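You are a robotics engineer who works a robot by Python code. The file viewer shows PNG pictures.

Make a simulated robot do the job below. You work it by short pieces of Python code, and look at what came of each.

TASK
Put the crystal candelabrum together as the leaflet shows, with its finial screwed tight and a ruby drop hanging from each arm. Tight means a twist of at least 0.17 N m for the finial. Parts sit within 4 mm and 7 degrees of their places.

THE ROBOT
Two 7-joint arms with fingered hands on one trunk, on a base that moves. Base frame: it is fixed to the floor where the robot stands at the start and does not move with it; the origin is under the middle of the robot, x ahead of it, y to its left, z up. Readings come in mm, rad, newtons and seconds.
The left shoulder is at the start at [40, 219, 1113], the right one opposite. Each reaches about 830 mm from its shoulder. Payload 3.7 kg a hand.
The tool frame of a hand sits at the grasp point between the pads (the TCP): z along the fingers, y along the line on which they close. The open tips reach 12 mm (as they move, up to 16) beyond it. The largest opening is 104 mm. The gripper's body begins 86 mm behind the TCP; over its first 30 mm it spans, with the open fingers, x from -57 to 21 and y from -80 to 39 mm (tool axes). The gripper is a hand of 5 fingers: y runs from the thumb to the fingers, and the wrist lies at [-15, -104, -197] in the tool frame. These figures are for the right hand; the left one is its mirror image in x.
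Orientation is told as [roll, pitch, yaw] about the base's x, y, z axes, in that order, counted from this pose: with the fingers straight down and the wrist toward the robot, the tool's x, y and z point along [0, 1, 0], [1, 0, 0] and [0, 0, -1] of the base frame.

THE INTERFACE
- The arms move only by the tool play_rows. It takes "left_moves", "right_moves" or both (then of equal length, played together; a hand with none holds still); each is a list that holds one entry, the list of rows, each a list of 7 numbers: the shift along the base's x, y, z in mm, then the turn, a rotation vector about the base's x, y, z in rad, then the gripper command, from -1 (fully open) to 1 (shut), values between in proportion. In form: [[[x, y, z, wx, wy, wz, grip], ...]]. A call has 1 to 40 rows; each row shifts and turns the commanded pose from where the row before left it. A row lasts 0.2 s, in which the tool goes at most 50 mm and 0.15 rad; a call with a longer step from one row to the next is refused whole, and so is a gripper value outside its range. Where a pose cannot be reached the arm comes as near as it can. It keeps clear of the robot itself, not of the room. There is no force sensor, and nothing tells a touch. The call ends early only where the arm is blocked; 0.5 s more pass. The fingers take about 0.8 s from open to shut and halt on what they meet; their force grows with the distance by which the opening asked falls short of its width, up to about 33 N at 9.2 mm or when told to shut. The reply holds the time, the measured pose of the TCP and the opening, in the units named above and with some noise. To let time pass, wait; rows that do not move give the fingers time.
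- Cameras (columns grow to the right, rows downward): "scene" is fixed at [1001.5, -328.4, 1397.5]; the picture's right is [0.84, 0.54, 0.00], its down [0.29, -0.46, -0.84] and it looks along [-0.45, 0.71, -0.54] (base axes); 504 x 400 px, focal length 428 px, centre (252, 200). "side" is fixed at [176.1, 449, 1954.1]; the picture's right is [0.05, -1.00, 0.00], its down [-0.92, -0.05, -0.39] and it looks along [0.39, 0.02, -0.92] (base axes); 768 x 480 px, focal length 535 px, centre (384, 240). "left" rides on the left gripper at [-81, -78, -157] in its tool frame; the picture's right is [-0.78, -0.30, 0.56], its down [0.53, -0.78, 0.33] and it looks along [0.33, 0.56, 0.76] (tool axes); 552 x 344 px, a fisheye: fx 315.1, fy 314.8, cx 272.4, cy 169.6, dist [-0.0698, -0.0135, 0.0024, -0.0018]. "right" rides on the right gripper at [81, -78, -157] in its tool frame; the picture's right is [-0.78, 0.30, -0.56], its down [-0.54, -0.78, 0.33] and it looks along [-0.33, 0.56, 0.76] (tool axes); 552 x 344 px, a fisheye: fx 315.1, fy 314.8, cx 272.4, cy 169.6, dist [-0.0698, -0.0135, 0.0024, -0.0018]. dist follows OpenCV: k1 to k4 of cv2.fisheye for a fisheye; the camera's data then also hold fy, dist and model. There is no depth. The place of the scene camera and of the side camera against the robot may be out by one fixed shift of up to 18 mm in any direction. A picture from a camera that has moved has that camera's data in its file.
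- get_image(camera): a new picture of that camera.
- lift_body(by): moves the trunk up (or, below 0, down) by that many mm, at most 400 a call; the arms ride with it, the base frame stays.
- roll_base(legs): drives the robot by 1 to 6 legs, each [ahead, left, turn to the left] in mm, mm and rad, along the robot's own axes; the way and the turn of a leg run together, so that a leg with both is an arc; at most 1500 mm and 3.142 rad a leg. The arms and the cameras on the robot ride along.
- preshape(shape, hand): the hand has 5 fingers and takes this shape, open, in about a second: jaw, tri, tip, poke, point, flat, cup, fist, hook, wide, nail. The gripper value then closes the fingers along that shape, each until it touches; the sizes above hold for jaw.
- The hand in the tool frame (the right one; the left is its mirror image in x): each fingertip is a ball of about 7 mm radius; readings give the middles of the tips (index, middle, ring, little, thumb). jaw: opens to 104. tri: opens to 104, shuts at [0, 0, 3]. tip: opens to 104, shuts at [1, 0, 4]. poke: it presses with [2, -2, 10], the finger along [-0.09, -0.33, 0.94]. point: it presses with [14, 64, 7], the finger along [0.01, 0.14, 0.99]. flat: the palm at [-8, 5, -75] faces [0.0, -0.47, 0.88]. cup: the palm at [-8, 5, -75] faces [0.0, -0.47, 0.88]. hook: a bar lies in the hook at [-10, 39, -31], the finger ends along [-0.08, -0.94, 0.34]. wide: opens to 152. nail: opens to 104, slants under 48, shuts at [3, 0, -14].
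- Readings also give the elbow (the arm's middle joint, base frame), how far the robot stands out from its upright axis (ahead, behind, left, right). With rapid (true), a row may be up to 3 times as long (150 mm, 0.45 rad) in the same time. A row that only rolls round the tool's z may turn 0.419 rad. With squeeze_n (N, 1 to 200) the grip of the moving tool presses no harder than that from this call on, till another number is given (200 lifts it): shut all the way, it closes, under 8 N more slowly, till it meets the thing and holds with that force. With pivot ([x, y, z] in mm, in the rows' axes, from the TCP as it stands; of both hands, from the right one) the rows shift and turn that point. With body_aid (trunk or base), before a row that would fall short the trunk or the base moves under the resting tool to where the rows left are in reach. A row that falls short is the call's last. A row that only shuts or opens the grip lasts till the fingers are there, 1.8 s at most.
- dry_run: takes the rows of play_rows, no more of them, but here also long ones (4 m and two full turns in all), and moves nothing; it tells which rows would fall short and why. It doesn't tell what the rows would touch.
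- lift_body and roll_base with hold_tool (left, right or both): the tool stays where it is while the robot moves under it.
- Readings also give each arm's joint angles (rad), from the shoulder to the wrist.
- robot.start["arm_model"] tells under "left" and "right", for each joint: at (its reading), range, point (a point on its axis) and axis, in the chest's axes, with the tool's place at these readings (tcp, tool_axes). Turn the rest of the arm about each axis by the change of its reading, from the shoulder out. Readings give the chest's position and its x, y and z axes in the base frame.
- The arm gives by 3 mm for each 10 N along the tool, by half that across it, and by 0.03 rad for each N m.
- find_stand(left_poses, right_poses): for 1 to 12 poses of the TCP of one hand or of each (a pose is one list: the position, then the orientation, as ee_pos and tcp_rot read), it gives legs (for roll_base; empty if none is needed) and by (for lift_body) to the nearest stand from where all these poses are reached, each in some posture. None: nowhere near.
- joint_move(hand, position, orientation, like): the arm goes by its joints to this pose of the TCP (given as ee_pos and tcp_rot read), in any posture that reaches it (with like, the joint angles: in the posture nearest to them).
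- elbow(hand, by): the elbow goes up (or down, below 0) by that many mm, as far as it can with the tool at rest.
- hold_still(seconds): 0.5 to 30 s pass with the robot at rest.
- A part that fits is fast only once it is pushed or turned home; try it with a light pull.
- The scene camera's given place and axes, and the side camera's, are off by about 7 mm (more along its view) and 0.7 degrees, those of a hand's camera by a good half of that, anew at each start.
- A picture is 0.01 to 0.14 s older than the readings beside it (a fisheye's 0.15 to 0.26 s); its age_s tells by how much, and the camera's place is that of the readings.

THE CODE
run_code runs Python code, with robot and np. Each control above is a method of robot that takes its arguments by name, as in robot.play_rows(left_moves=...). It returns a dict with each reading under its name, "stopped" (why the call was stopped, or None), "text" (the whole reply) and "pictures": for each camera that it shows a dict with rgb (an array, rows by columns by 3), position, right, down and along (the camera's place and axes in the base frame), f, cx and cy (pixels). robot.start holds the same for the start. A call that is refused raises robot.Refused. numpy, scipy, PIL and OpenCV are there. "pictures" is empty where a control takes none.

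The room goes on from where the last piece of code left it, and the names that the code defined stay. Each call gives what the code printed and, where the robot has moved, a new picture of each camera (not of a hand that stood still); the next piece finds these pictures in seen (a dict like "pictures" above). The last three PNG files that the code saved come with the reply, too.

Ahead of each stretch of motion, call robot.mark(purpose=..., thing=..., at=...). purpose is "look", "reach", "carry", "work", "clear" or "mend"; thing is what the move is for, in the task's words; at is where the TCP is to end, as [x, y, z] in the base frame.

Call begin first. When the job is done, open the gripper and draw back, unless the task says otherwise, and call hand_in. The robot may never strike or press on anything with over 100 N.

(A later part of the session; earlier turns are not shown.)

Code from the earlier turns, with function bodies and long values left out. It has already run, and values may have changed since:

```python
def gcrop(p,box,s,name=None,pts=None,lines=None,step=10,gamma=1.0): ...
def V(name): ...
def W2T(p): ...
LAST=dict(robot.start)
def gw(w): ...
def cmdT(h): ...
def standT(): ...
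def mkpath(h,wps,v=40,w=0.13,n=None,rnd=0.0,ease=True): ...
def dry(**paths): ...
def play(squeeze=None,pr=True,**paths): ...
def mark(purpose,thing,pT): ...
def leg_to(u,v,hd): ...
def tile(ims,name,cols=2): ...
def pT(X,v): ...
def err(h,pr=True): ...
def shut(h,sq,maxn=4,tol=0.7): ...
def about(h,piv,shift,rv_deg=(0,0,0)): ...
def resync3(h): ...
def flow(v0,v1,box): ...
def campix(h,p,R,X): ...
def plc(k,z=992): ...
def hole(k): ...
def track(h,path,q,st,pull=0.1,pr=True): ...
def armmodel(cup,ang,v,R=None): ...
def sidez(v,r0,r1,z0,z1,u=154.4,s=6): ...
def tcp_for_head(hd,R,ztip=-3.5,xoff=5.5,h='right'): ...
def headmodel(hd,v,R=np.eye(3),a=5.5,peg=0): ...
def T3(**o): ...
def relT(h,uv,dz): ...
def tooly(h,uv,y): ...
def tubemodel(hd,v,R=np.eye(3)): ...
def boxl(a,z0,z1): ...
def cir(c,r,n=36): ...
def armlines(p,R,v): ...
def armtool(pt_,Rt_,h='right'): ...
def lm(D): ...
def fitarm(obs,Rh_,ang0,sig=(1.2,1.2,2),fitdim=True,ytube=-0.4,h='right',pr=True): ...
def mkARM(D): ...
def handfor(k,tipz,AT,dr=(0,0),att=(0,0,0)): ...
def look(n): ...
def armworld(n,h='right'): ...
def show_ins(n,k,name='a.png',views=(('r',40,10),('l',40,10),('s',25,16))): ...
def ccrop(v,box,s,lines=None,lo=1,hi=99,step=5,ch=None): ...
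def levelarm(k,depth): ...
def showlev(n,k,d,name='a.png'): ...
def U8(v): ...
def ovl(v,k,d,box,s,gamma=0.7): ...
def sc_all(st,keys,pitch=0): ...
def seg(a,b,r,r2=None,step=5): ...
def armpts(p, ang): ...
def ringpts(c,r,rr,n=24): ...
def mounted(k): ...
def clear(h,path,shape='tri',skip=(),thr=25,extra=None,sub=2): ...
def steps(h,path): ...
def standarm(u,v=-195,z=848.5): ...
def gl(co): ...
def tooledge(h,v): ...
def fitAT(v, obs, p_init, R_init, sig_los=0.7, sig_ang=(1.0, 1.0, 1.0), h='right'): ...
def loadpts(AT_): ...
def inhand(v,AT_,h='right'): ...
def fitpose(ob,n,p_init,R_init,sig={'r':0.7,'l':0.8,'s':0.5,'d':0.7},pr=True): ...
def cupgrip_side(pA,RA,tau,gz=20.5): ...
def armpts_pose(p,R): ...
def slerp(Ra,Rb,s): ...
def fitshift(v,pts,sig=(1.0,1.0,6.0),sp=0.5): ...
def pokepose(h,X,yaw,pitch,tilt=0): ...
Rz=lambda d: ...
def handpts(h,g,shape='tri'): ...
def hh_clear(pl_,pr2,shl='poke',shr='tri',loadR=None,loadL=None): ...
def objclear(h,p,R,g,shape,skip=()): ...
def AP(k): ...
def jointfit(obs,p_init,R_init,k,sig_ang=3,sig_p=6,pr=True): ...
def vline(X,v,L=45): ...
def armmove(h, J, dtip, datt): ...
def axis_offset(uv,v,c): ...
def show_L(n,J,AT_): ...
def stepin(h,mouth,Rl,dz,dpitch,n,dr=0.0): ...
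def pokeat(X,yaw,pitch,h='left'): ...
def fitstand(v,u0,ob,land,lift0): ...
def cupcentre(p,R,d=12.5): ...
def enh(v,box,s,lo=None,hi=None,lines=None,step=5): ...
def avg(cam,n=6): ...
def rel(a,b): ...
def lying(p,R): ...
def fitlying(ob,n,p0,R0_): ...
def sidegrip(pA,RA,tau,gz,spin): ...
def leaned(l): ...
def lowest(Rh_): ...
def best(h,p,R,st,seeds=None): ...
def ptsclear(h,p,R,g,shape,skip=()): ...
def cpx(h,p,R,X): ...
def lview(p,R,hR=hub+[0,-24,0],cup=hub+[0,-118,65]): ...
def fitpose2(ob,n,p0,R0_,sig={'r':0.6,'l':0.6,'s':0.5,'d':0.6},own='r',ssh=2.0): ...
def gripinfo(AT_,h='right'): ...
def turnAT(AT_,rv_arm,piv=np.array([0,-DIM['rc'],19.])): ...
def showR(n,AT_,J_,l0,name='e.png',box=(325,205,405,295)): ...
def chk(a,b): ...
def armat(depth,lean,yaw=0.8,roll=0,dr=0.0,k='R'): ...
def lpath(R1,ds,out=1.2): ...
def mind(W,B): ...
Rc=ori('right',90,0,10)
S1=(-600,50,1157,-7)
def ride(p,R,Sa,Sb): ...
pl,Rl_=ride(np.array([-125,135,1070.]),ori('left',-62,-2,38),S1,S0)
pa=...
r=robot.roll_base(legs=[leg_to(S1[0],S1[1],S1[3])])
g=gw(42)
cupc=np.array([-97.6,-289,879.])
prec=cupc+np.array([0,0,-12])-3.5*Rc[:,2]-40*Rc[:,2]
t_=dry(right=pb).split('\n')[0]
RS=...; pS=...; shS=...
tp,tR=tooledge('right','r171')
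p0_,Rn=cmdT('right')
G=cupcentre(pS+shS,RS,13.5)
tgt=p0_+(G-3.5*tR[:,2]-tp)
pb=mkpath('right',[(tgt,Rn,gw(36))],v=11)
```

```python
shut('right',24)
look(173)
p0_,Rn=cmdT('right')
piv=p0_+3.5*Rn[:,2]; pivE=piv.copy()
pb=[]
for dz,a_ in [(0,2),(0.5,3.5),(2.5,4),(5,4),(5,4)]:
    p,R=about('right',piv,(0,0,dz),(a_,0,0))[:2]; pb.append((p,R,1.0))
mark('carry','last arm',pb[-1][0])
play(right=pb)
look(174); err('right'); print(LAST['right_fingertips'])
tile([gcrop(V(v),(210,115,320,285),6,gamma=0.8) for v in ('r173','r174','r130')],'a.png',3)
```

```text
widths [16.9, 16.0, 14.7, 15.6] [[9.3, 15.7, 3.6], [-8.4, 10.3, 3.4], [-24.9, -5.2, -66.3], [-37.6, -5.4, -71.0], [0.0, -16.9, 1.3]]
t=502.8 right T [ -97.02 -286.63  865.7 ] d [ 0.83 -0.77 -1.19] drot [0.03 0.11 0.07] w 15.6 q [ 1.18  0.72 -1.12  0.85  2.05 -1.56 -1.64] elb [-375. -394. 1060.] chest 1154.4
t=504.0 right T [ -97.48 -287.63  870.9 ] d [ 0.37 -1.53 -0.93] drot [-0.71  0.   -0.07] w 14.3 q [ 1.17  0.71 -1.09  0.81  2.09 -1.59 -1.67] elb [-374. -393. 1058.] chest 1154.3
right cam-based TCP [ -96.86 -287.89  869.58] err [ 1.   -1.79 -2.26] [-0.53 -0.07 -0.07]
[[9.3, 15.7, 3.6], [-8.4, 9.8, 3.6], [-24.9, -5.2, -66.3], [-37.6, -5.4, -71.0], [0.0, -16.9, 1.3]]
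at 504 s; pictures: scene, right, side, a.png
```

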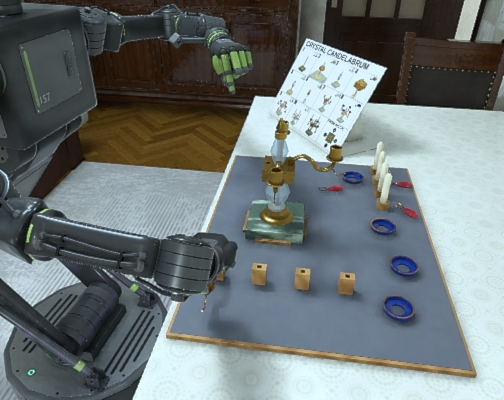

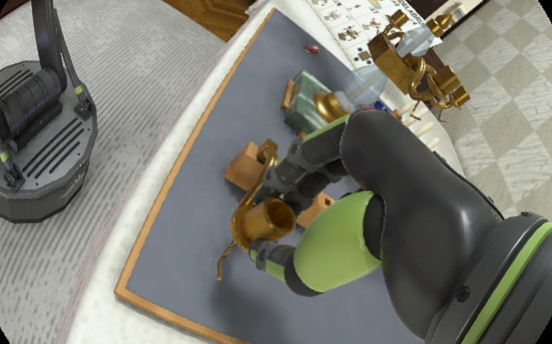

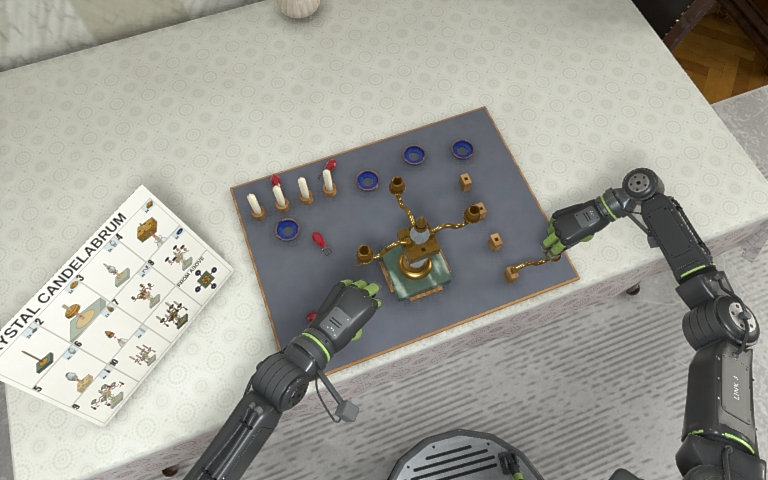

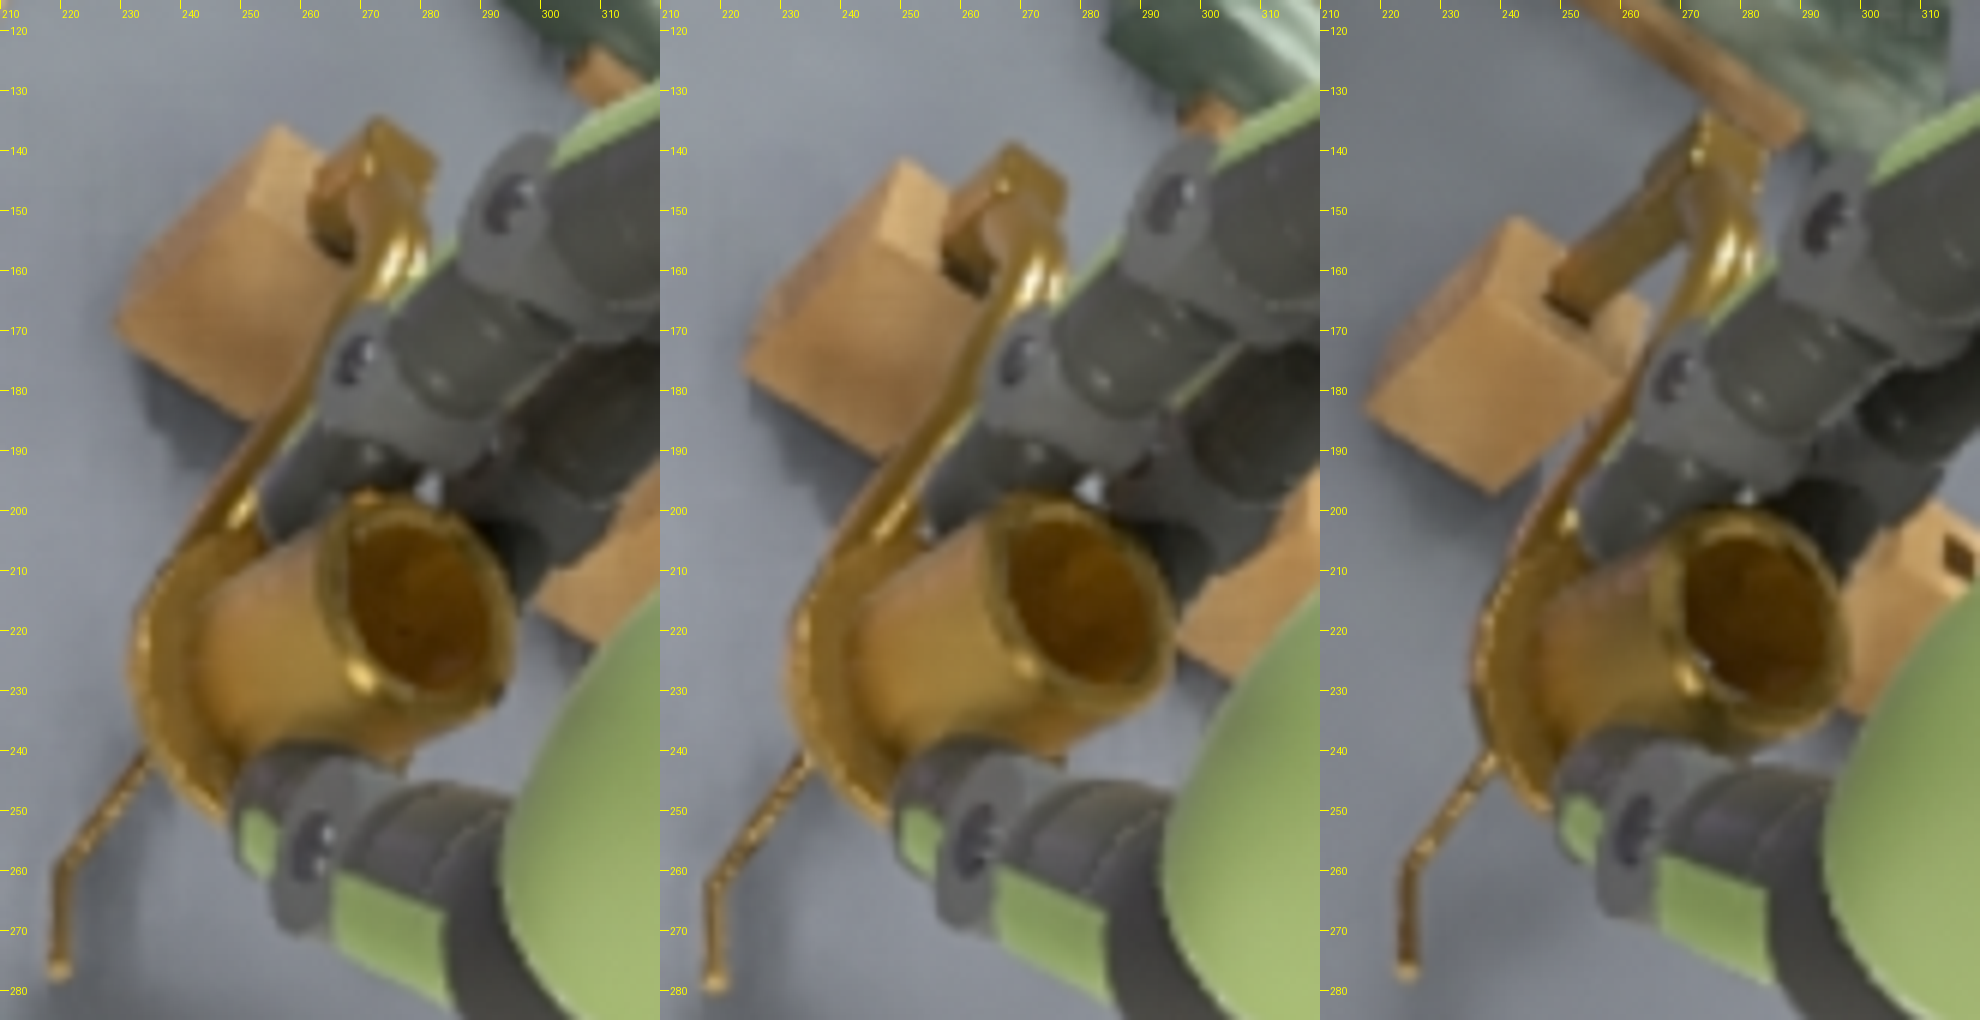

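```python
p0_,Rn=cmdT('right')
piv=p0_+3.5*Rn[:,2]
pb=[]
for du,dv,dz,a_ in [(-1.2,0.3,0.3,0.5),(-2,0.6,1.5,1),(-2,0.8,3.5,1),(-2,0.8,6,1),(-2,0.8,6,1)]:
    p,R=about('right',piv,(du,dv,dz),(a_,0,0))[:2]; pb.append((p,R,1.0))
mark('carry','last arm',pb[-1][0])
play(right=pb)
look(175); err('right'); print(LAST['right_fingertips'])
tile([gcrop(V(v),(210,115,320,285),6,gamma=0.8) for v in ('r174','r175','r130')],'a.png',3)
```

```text
t=505.3 right T [ -98.56 -287.57  876.  ] d [ 1.3  -2.22 -1.82] drot [-0.73  0.   -0.24] w 14.2 q [ 1.17  0.72 -1.08  0.83  2.1  -1.59 -1.66] elb [-376. -397. 1060.] chest 1154.4
right cam-based TCP [ -98.78 -288.74  877.  ] err [ 1.08 -3.38 -0.82] [-0.68 -0.03 -0.16]
[[9.3, 15.7, 3.6], [-9.9, 9.9, 4.5], [-24.9, -5.2, -66.3], [-37.6, -5.4, -71.0], [0.0, -18.4, 1.5]]
at 505 s; pictures: scene, right, side, a.png
```

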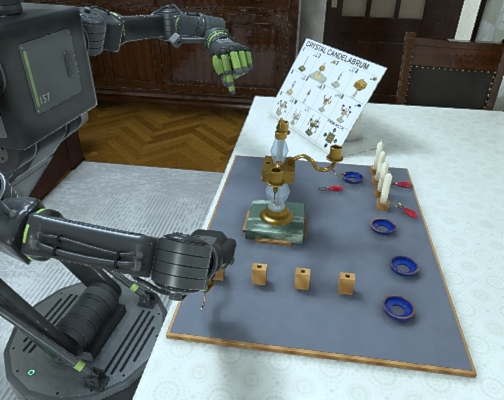

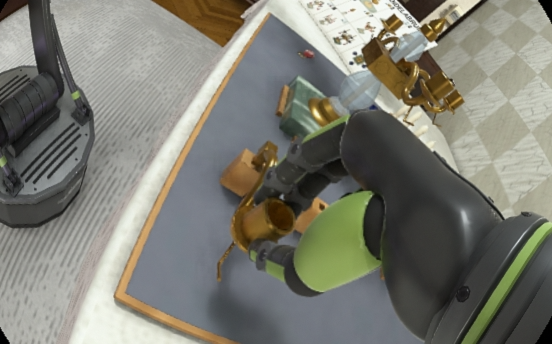

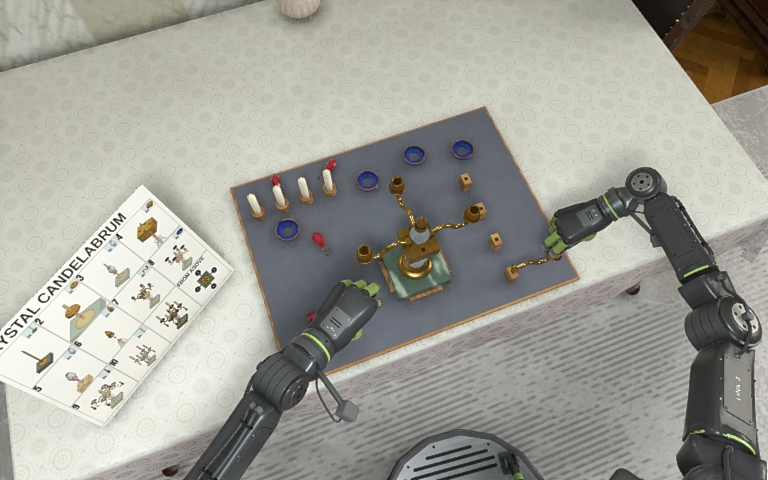

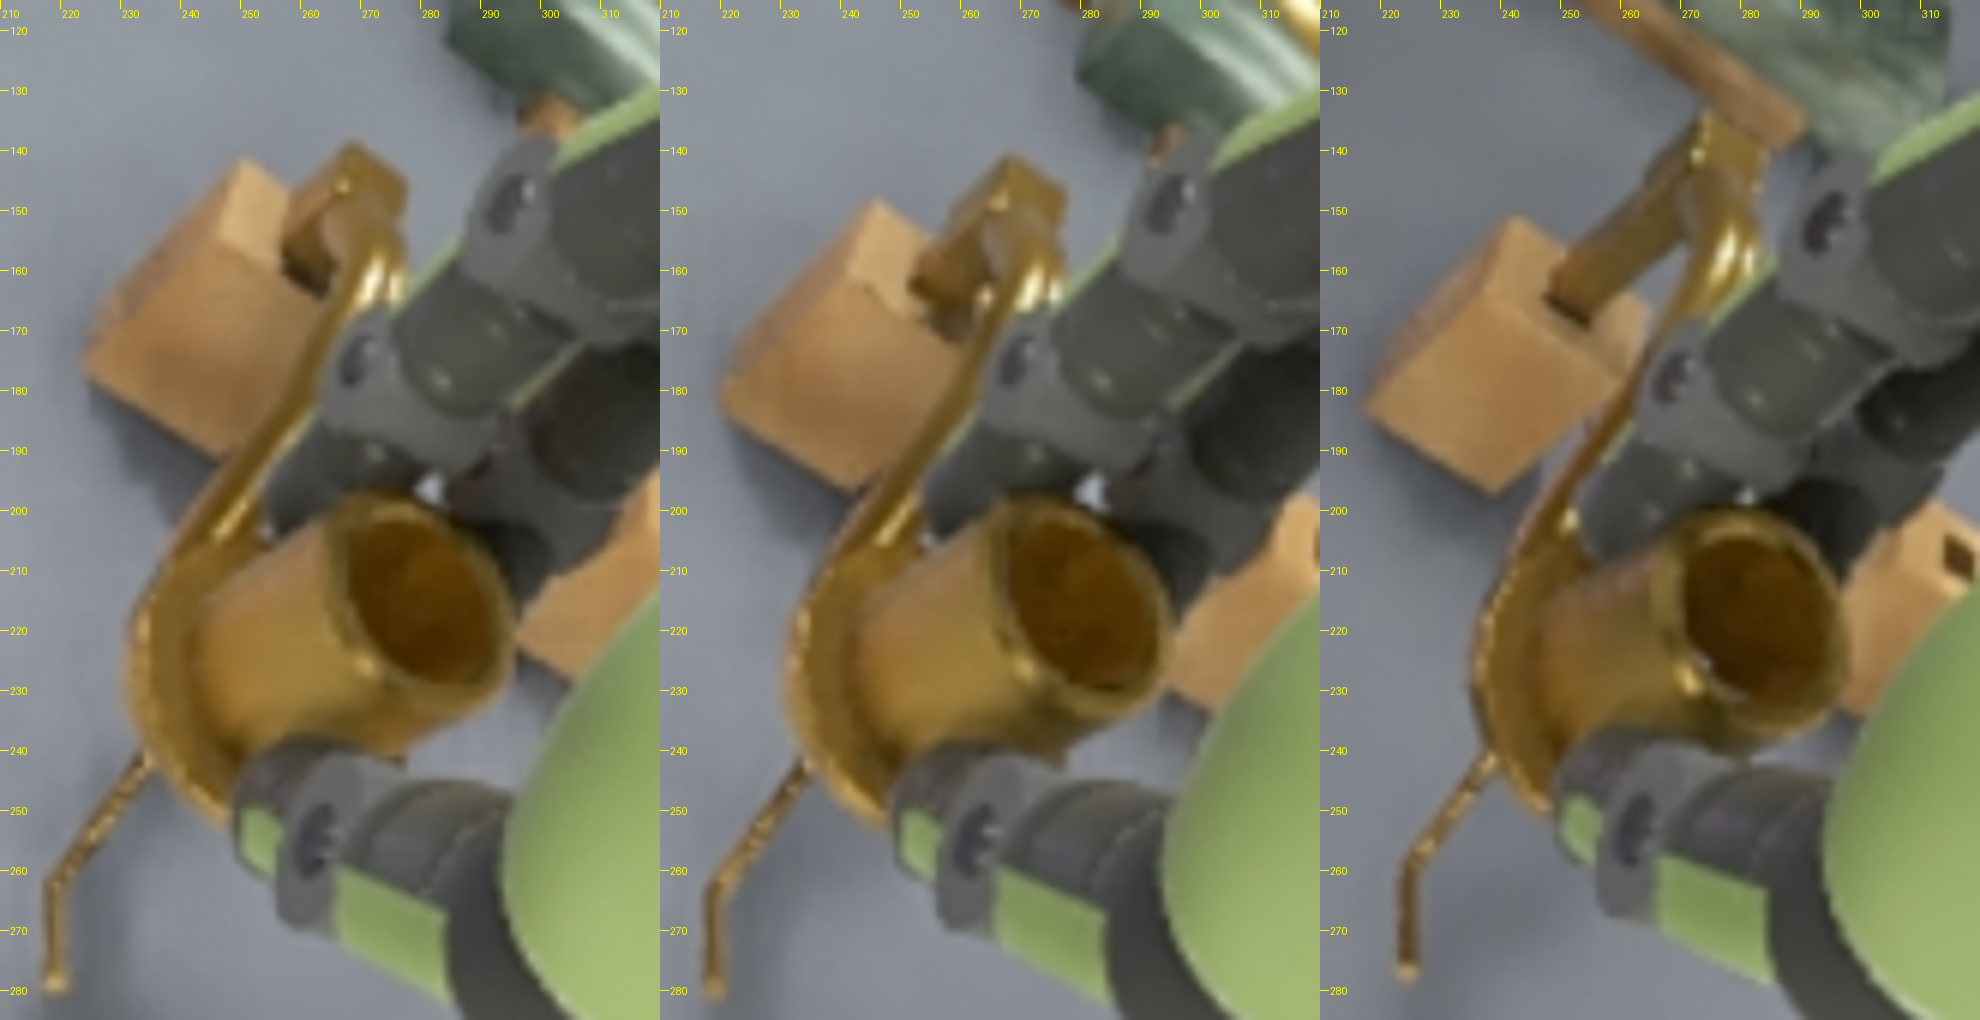

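```python
def tipsover(v,tips,h='right',r=7):
    tp,tR=tooledge(h,v); c=W2T(V(v)['position']); L=[]
    for t in tips:
        X=tp+tR@np.array(t,float); d=X-c; d/=np.linalg.norm(d); a=np.cross(d,[0,0,1]); a/=np.linalg.norm(a); b=np.cross(d,a)
        L.append(pT([X+r*(np.cos(s)*a+np.sin(s)*b) for s in np.linspace(0,2*np.pi,25)],v))
    return L
ft=LAST['right_fingertips']
ims=[gcrop(V('r172'),(225,160,325,280),7,gamma=0.55,lines=tipsover('r172',[[9.0,24.4,4.2],[-9.3,25.4,4.0],[-0.1,-25.6,3.0]])),
     gcrop(V('r175'),(225,160,325,280),7,gamma=0.55,lines=tipsover('r175',[ft[0],ft[1],ft[4]])),
     gcrop(V('r130'),(225,160,325,280),7,gamma=0.55),gcrop(V('r157'),(225,160,325,280),7,gamma=0.55),gcrop(V('r110'),(225,160,325,280),7,gamma=0.55)]
tile(ims,'a.png',3)
for nm in ('ATr','AT8','AT9'): print(nm); gripinfo(globals()[nm])
```

```text
ATr
in tool
 [[-1.    0.02  0.03]
 [ 0.02  0.99  0.15]
 [-0.03  0.15 -0.99]] cup top [-1.4  2.7 -8.1]
    [-10.7  14.9  -9.3] 18.3 126
    [  8.3   8.9 -11.6] 12.2 47
    [ -2.1 -19.3 -12.6] 19.4 -96
AT8
in tool
 [[ 0.97  0.04  0.23]
 [ 0.04 -1.    0.02]
 [ 0.23 -0.01 -0.97]] cup top [ -1.7   2.6 -10.1]
    [ 14.4 -12.7 -10.5] 19.2 -41
    [ -4.2  -7.7 -15.9] 8.8 -119
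    [  3.6  21.  -11.2] 21.3 80
AT9
in tool
 [[ 0.97  0.04  0.22]
 [ 0.04 -1.    0.01]
 [ 0.22  0.   -0.97]] cup top [-3.   3.2 -9.8]
    [ 15.5 -12.  -10.3] 19.6 -38
    [ -3.2  -6.9 -15.5] 7.7 -115
    [  4.6  21.7 -10.6] 22.2 78
at 505 s; pictures: none, as the robot has not moved
```

View /workdir/runs/start0/a.png

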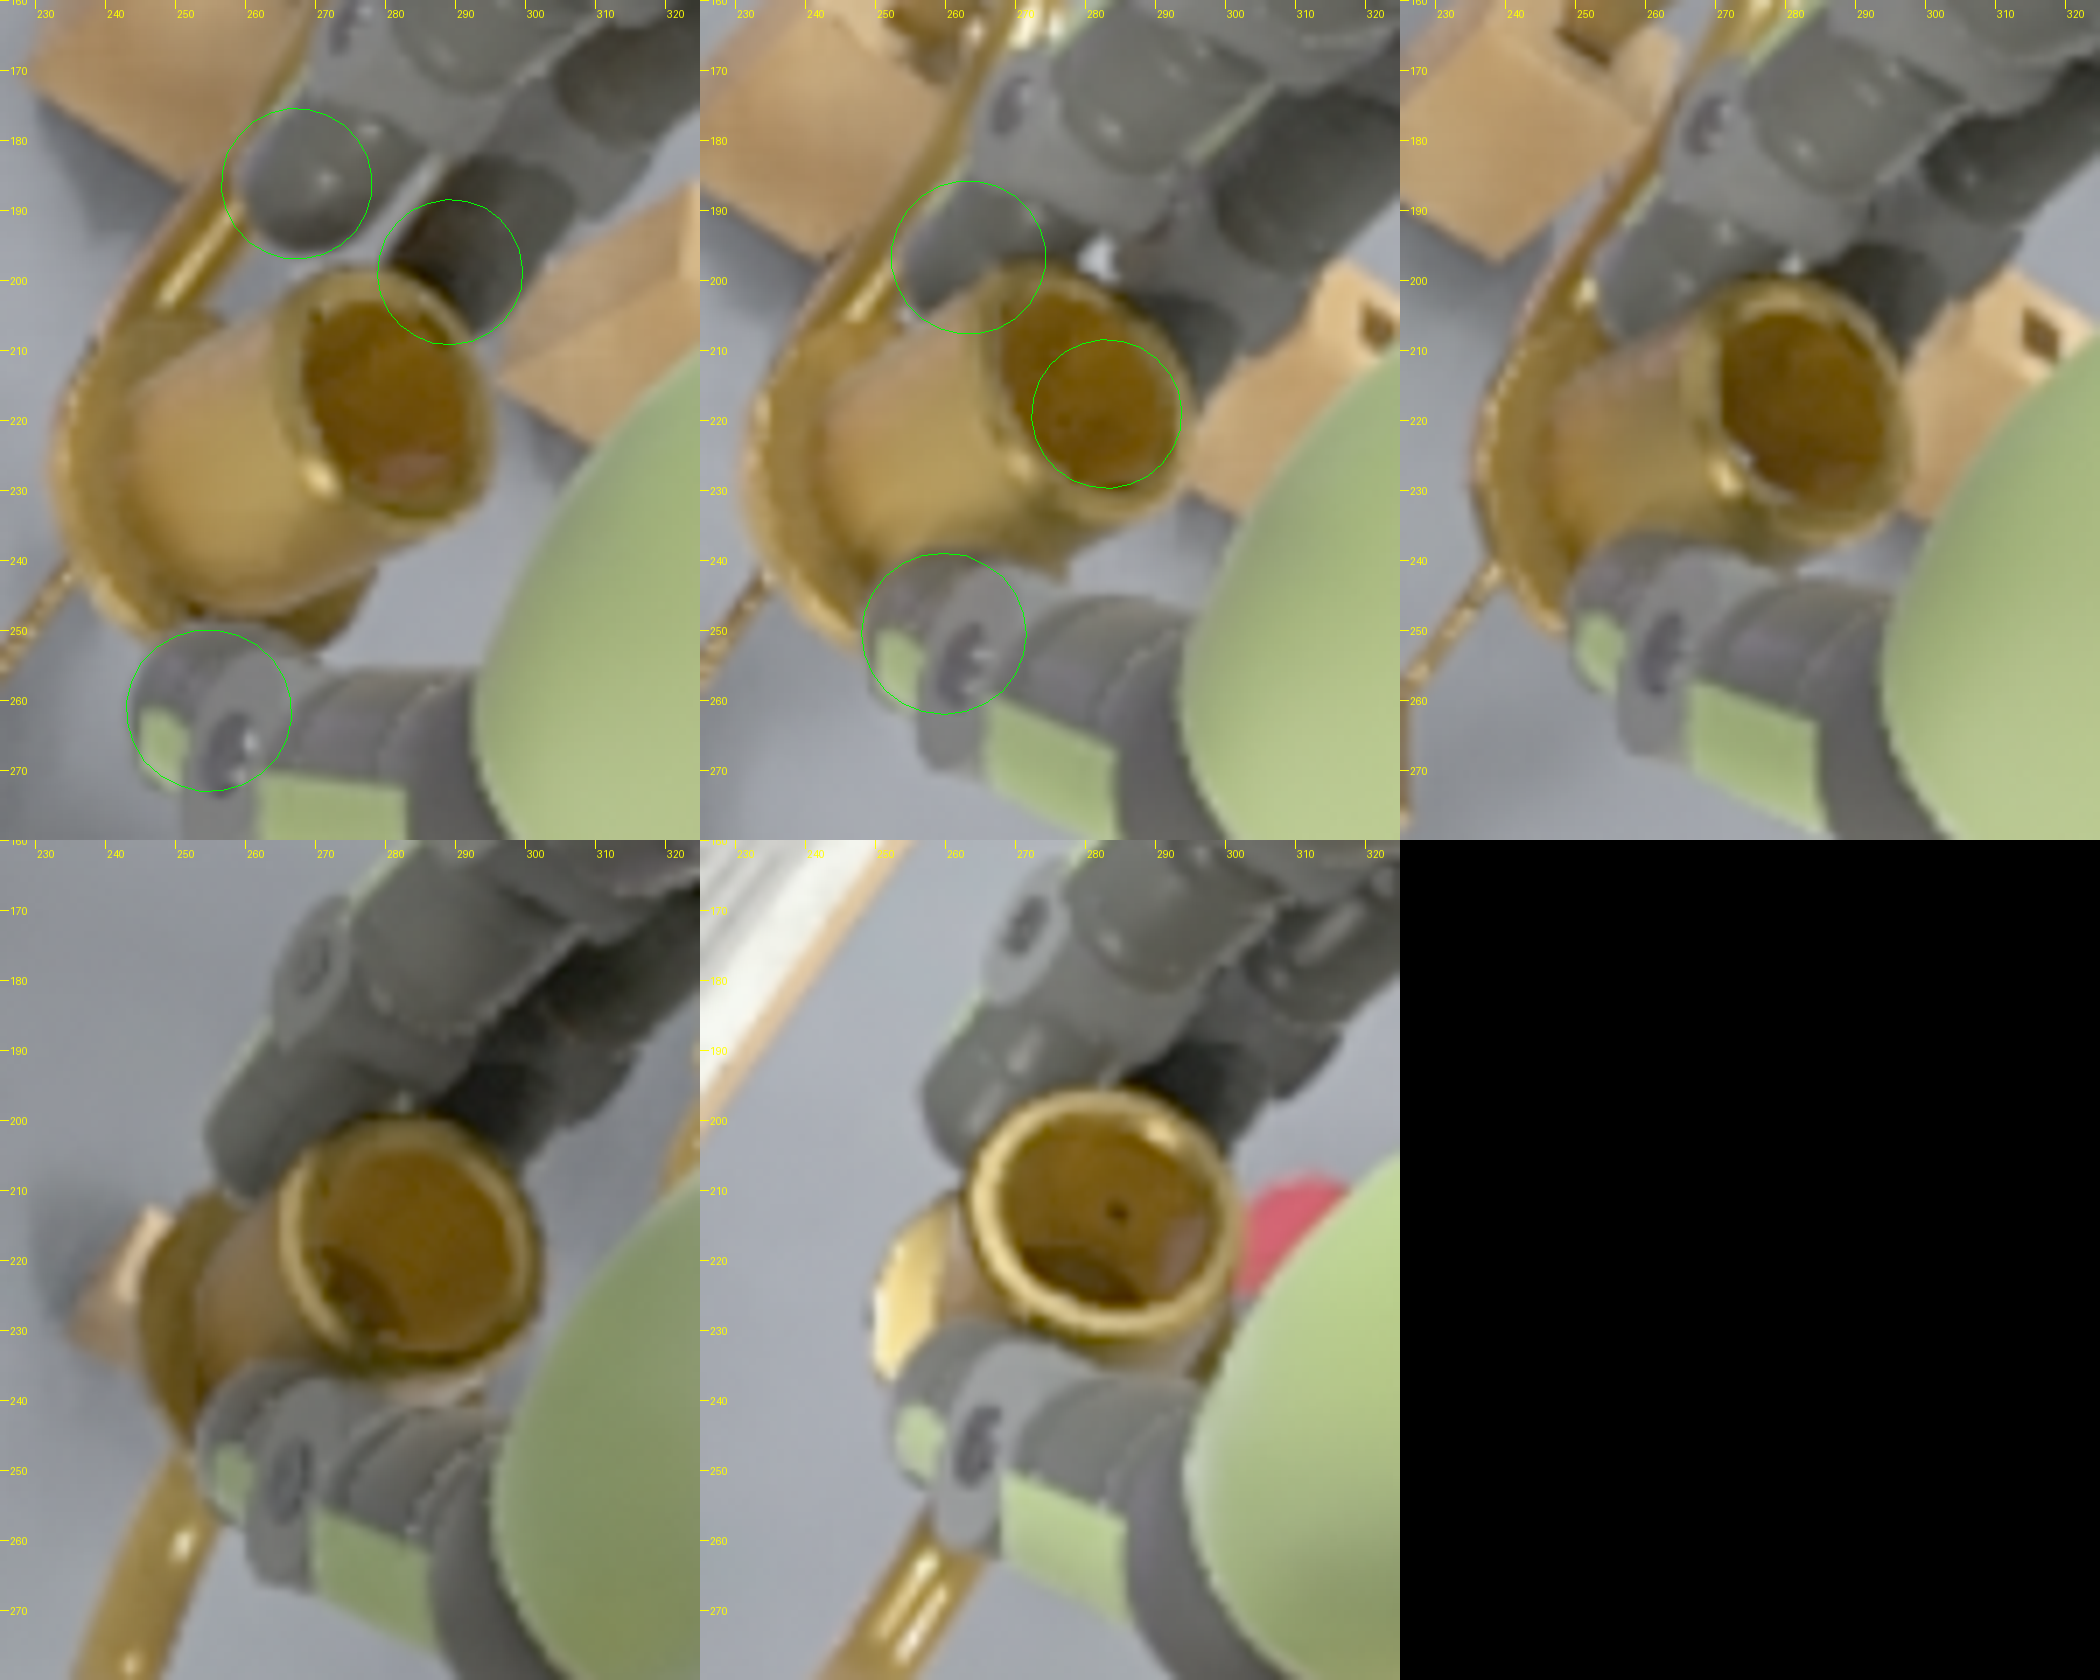

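```python
p0_,Rn=cmdT('right')
piv=p0_+3.5*Rn[:,2]
pb=[]
for du,dv,dz,a_,g in [(0,-0.3,-1,-2.5,1.0),(0,-0.8,-2,-4.5,gw(22)),(-1,-1,-2.7,-5,gw(31)),(-3,-1,-3,-5,gw(32)),(-3,-1,-3,-5,gw(32))]:
    p,R=about('right',piv,(du,dv,dz),(a_,0,0))[:2]; pb.append((p,R,g))
mark('mend','last arm: centre the grip on its cup',pb[-1][0])
play(right=pb)
look(176); err('right'); print(LAST['right_fingertips'])
tile([gcrop(V(v),(210,115,320,285),6,gamma=0.8) for v in ('r172','r176','r128')],'a.png',3)
print(flow('r172','r176',(262,197,298,236)),flow('r172','r176',(228,205,250,245)),flow('r172','r176',(212,245,235,283)))
```

```text
t=506.8 right T [-102.51 -288.29  874.6 ] d [ 0.34 -2.23 -0.29] drot [ 0.37 -0.11 -0.09] w 33.5 q [ 1.16  0.75 -1.09  0.92  2.05 -1.55 -1.6 ] elb [-379. -401. 1059.] chest 1154.4
right cam-based TCP [-102.48 -287.91  874.17] err [ 0.38 -1.85 -0.72] [ 0.3  -0.19  0.04]
[[9.6, 23.1, 4.2], [-7.5, 24.2, 3.9], [-24.5, -7.3, -59.9], [-35.3, -8.2, -64.3], [0.4, -24.9, 3.2]]
(array([6.05, 3.65], dtype=float32), 0.84) (array([6.95, 3.21], dtype=float32), 0.93) (array([6.87, 3.73], dtype=float32), 0.947)
at 507 s; pictures: scene, right, side, a.png
```

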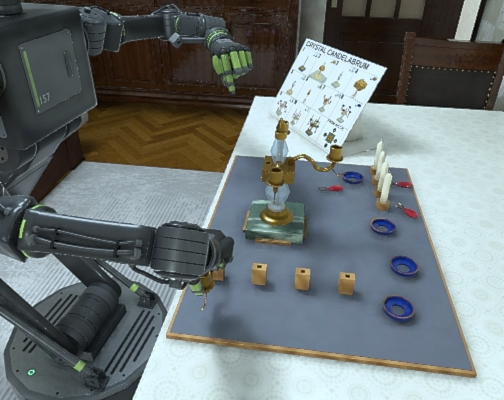

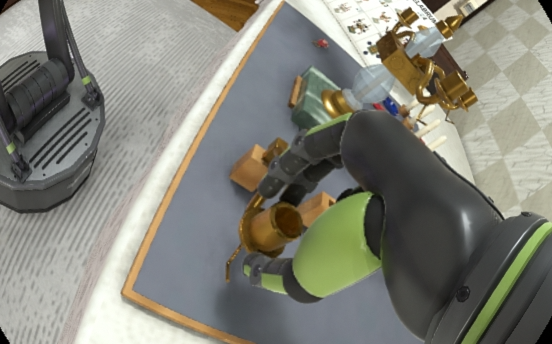

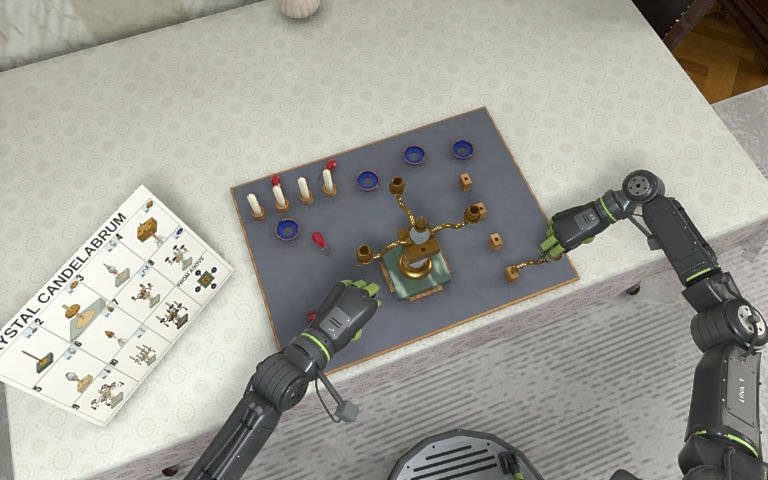

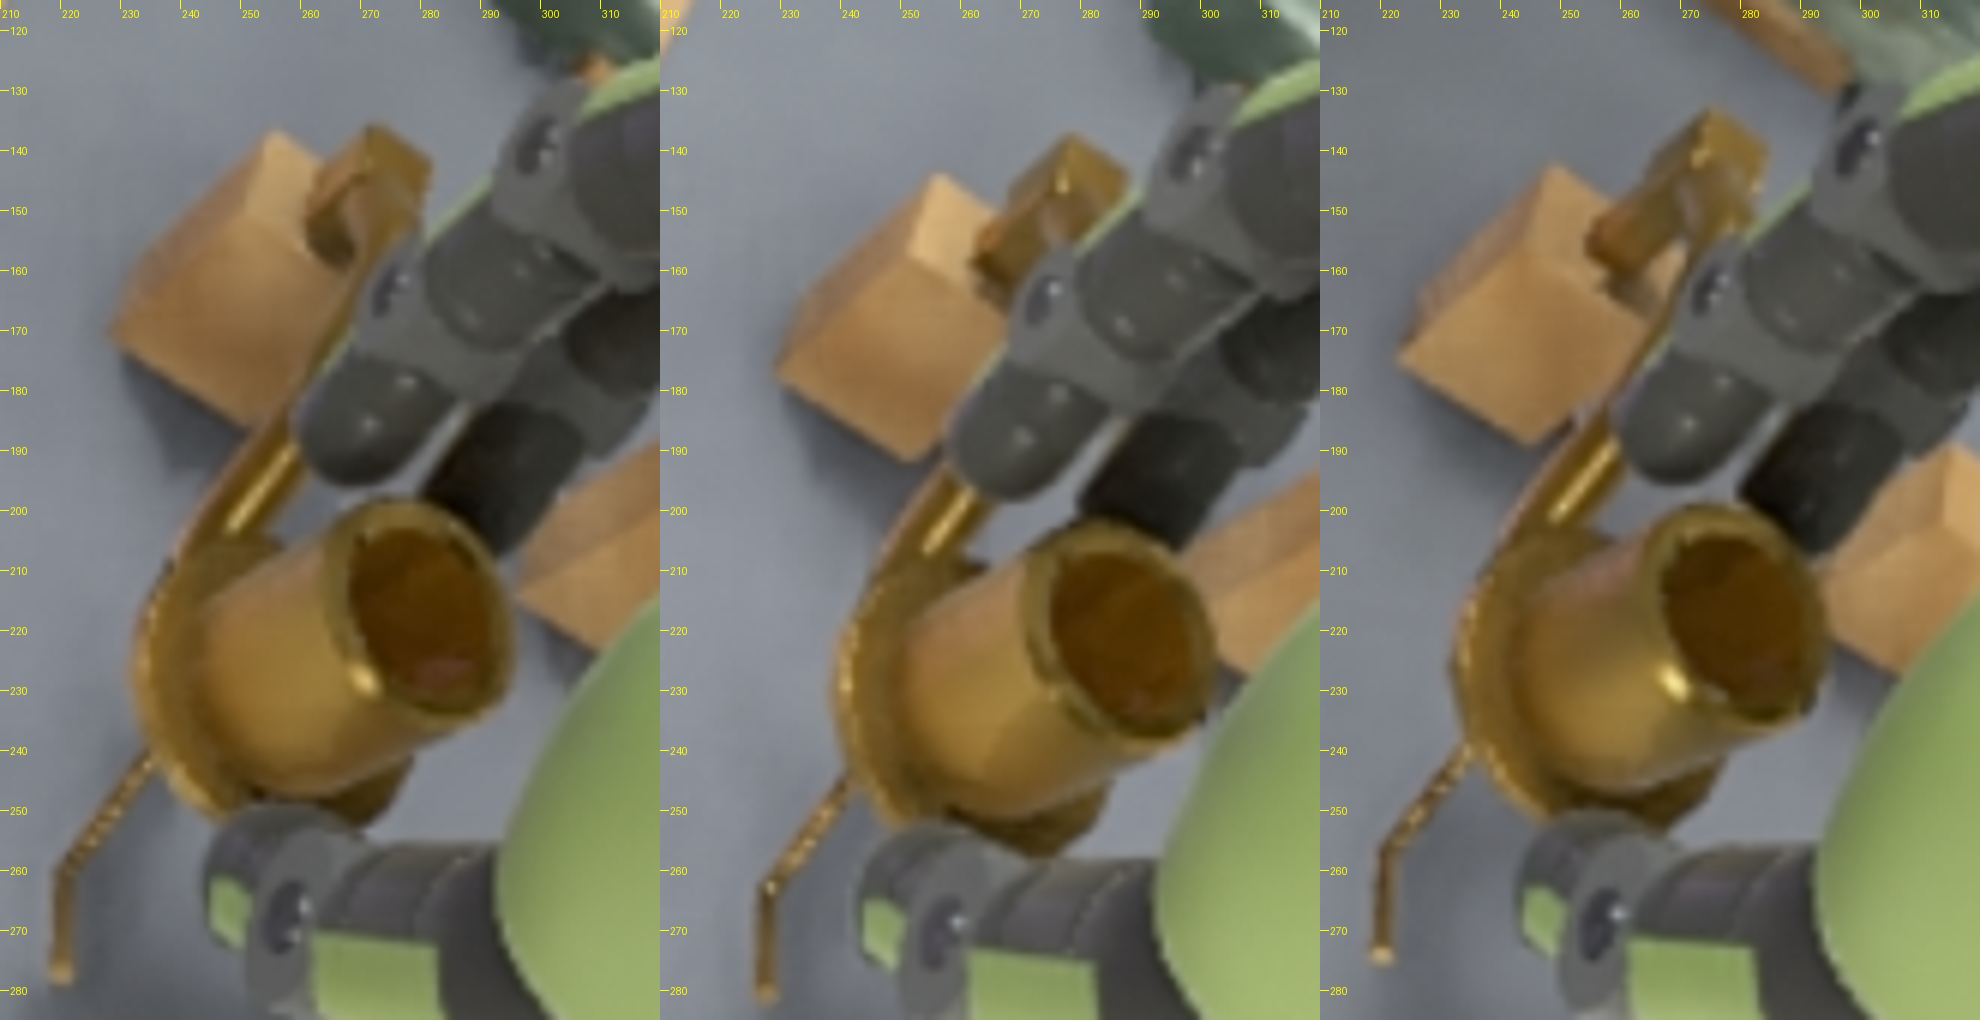

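```python
p0_,Rn=cmdT('right')
mark('mend','last arm: centre the grip on its cup',p0_+[1,0,0])
play(squeeze=24,right=[(p0_+np.array([1.0,0.3,0.3]),Rn,gw(28))],pr=False)
shut('right',24)
look(177)
tile([gcrop(V(v),(210,115,320,285),6,gamma=0.7) for v in ('r175','r177','r130')],'a.png',3)
```

```text
widths [17.7, 15.7, 15.8] [[9.4, 9.8, 3.0], [-8.5, 16.2, 3.4], [-24.6, -6.3, -64.4], [-36.0, -5.7, -70.7], [-1.0, -17.1, 2.7]]
t=509.9 right T [-101.74 -286.12  875.2 ] d [ 0.12 -0.36  0.01] drot [ 0.2  -0.23 -0.22] w 15.8 q [ 1.17  0.74 -1.09  0.91  2.05 -1.56 -1.61] elb [-379. -402. 1058.] chest 1154.4
at 510 s; pictures: scene, right, side, a.png
```

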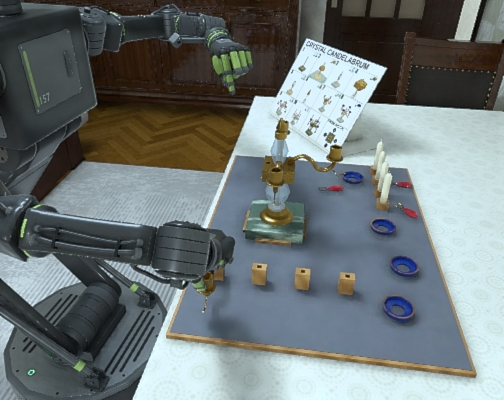

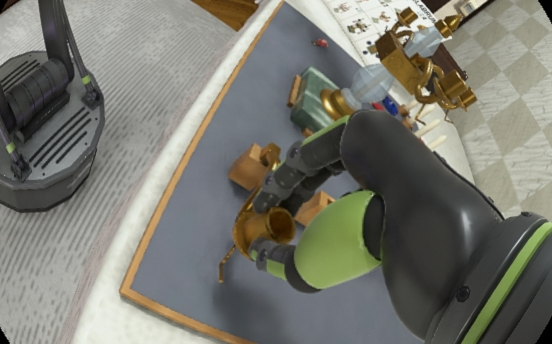

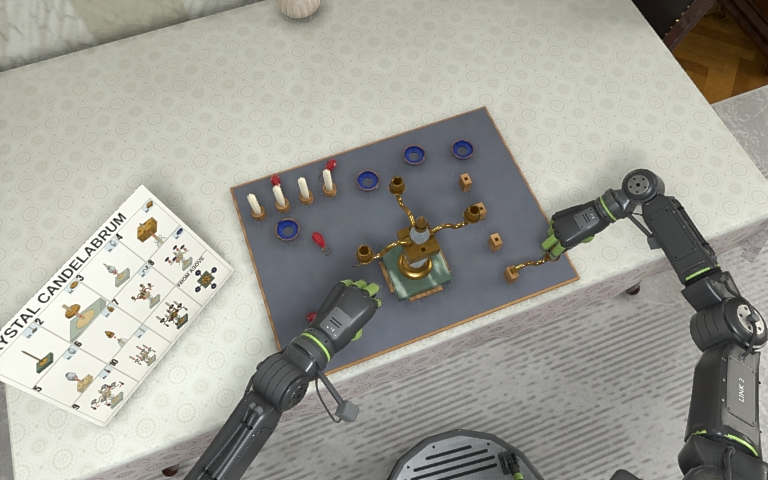

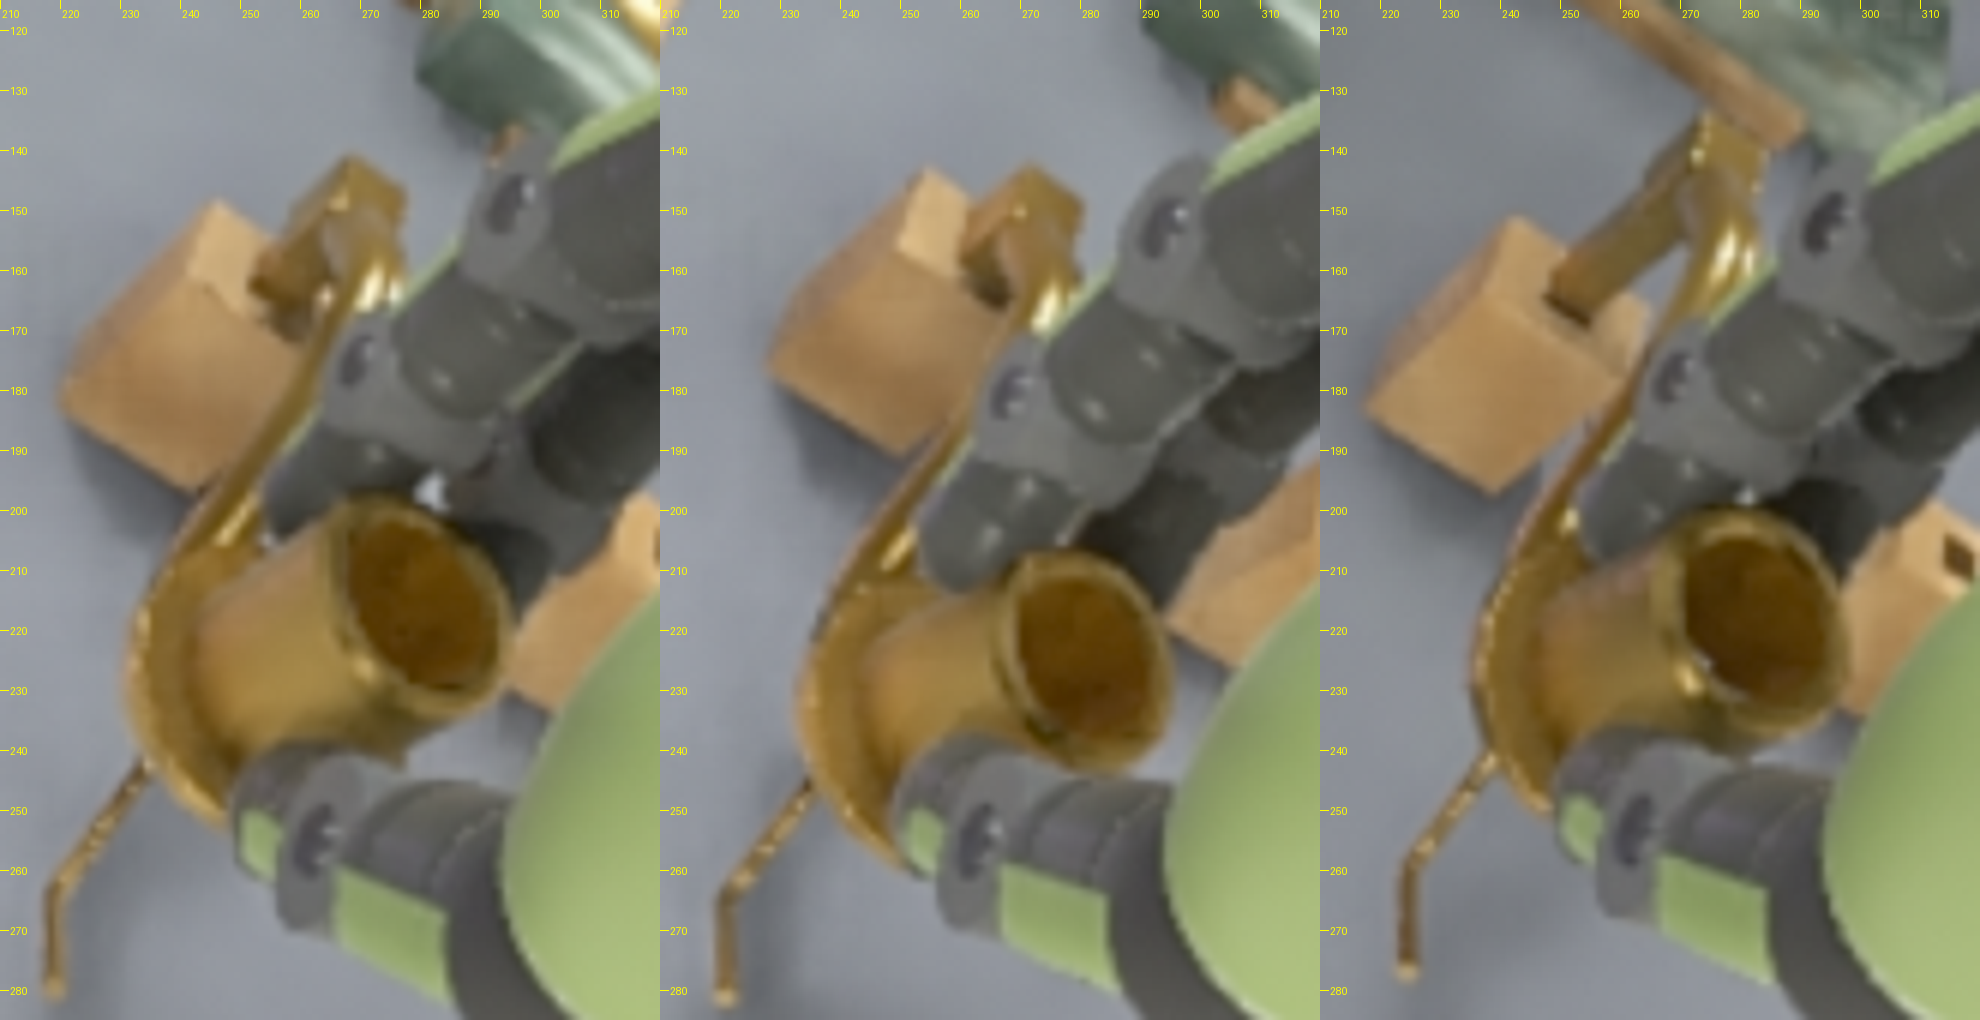

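```python
p0_,Rn=cmdT('right')
pb=[(p0_+np.array(d,float),Rn,g) for d,g in [((0,0,0),gw(24)),((0.3,0,-0.5),gw(32)),((1.2,0,-4),gw(32)),((1.7,0,-7.5),gw(32)),((1.8,0,-8.3),gw(32)),((1.8,0,-8.3),gw(32))]]
mark('mend','last arm: centre the grip on its cup',pb[-1][0])
play(right=pb)
look(178); err('right'); print(LAST['right_fingertips'])
tile([gcrop(V(v),(210,115,320,285),6,gamma=0.8) for v in ('r172','r178','r176')],'a.png',3)
print(flow('r172','r178',(262,197,298,236)),flow('r172','r178',(228,205,250,245)),flow('r172','r178',(212,245,235,283)),flow('r172','r178',(228,135,270,185)))
```

```text
t=511.9 right T [-100.1  -286.87  866.5 ] d [-0.05 -1.11 -0.39] drot [ 0.26 -0.28 -0.35] w 32.6 q [ 1.16  0.73 -1.09  0.89  2.04 -1.55 -1.62] elb [-379. -397. 1056.] chest 1154.4
right cam-based TCP [-100.34 -286.7   866.51] err [-0.28 -0.94 -0.38] [ 0.31 -0.2  -0.24]
[[9.2, 22.7, 4.7], [-9.3, 22.3, 4.3], [-24.3, -7.4, -56.0], [-37.0, -8.5, -62.0], [0.4, -24.1, 2.8]]
(array([4.92, 3.09], dtype=float32), 0.852) (array([4.92, 1.22], dtype=float32), 0.928) (array([3.67, 2.28], dtype=float32), 0.919) (array([2.87, 1.46], dtype=float32), 0.959)
at 512 s; pictures: scene, right, side, a.png
```

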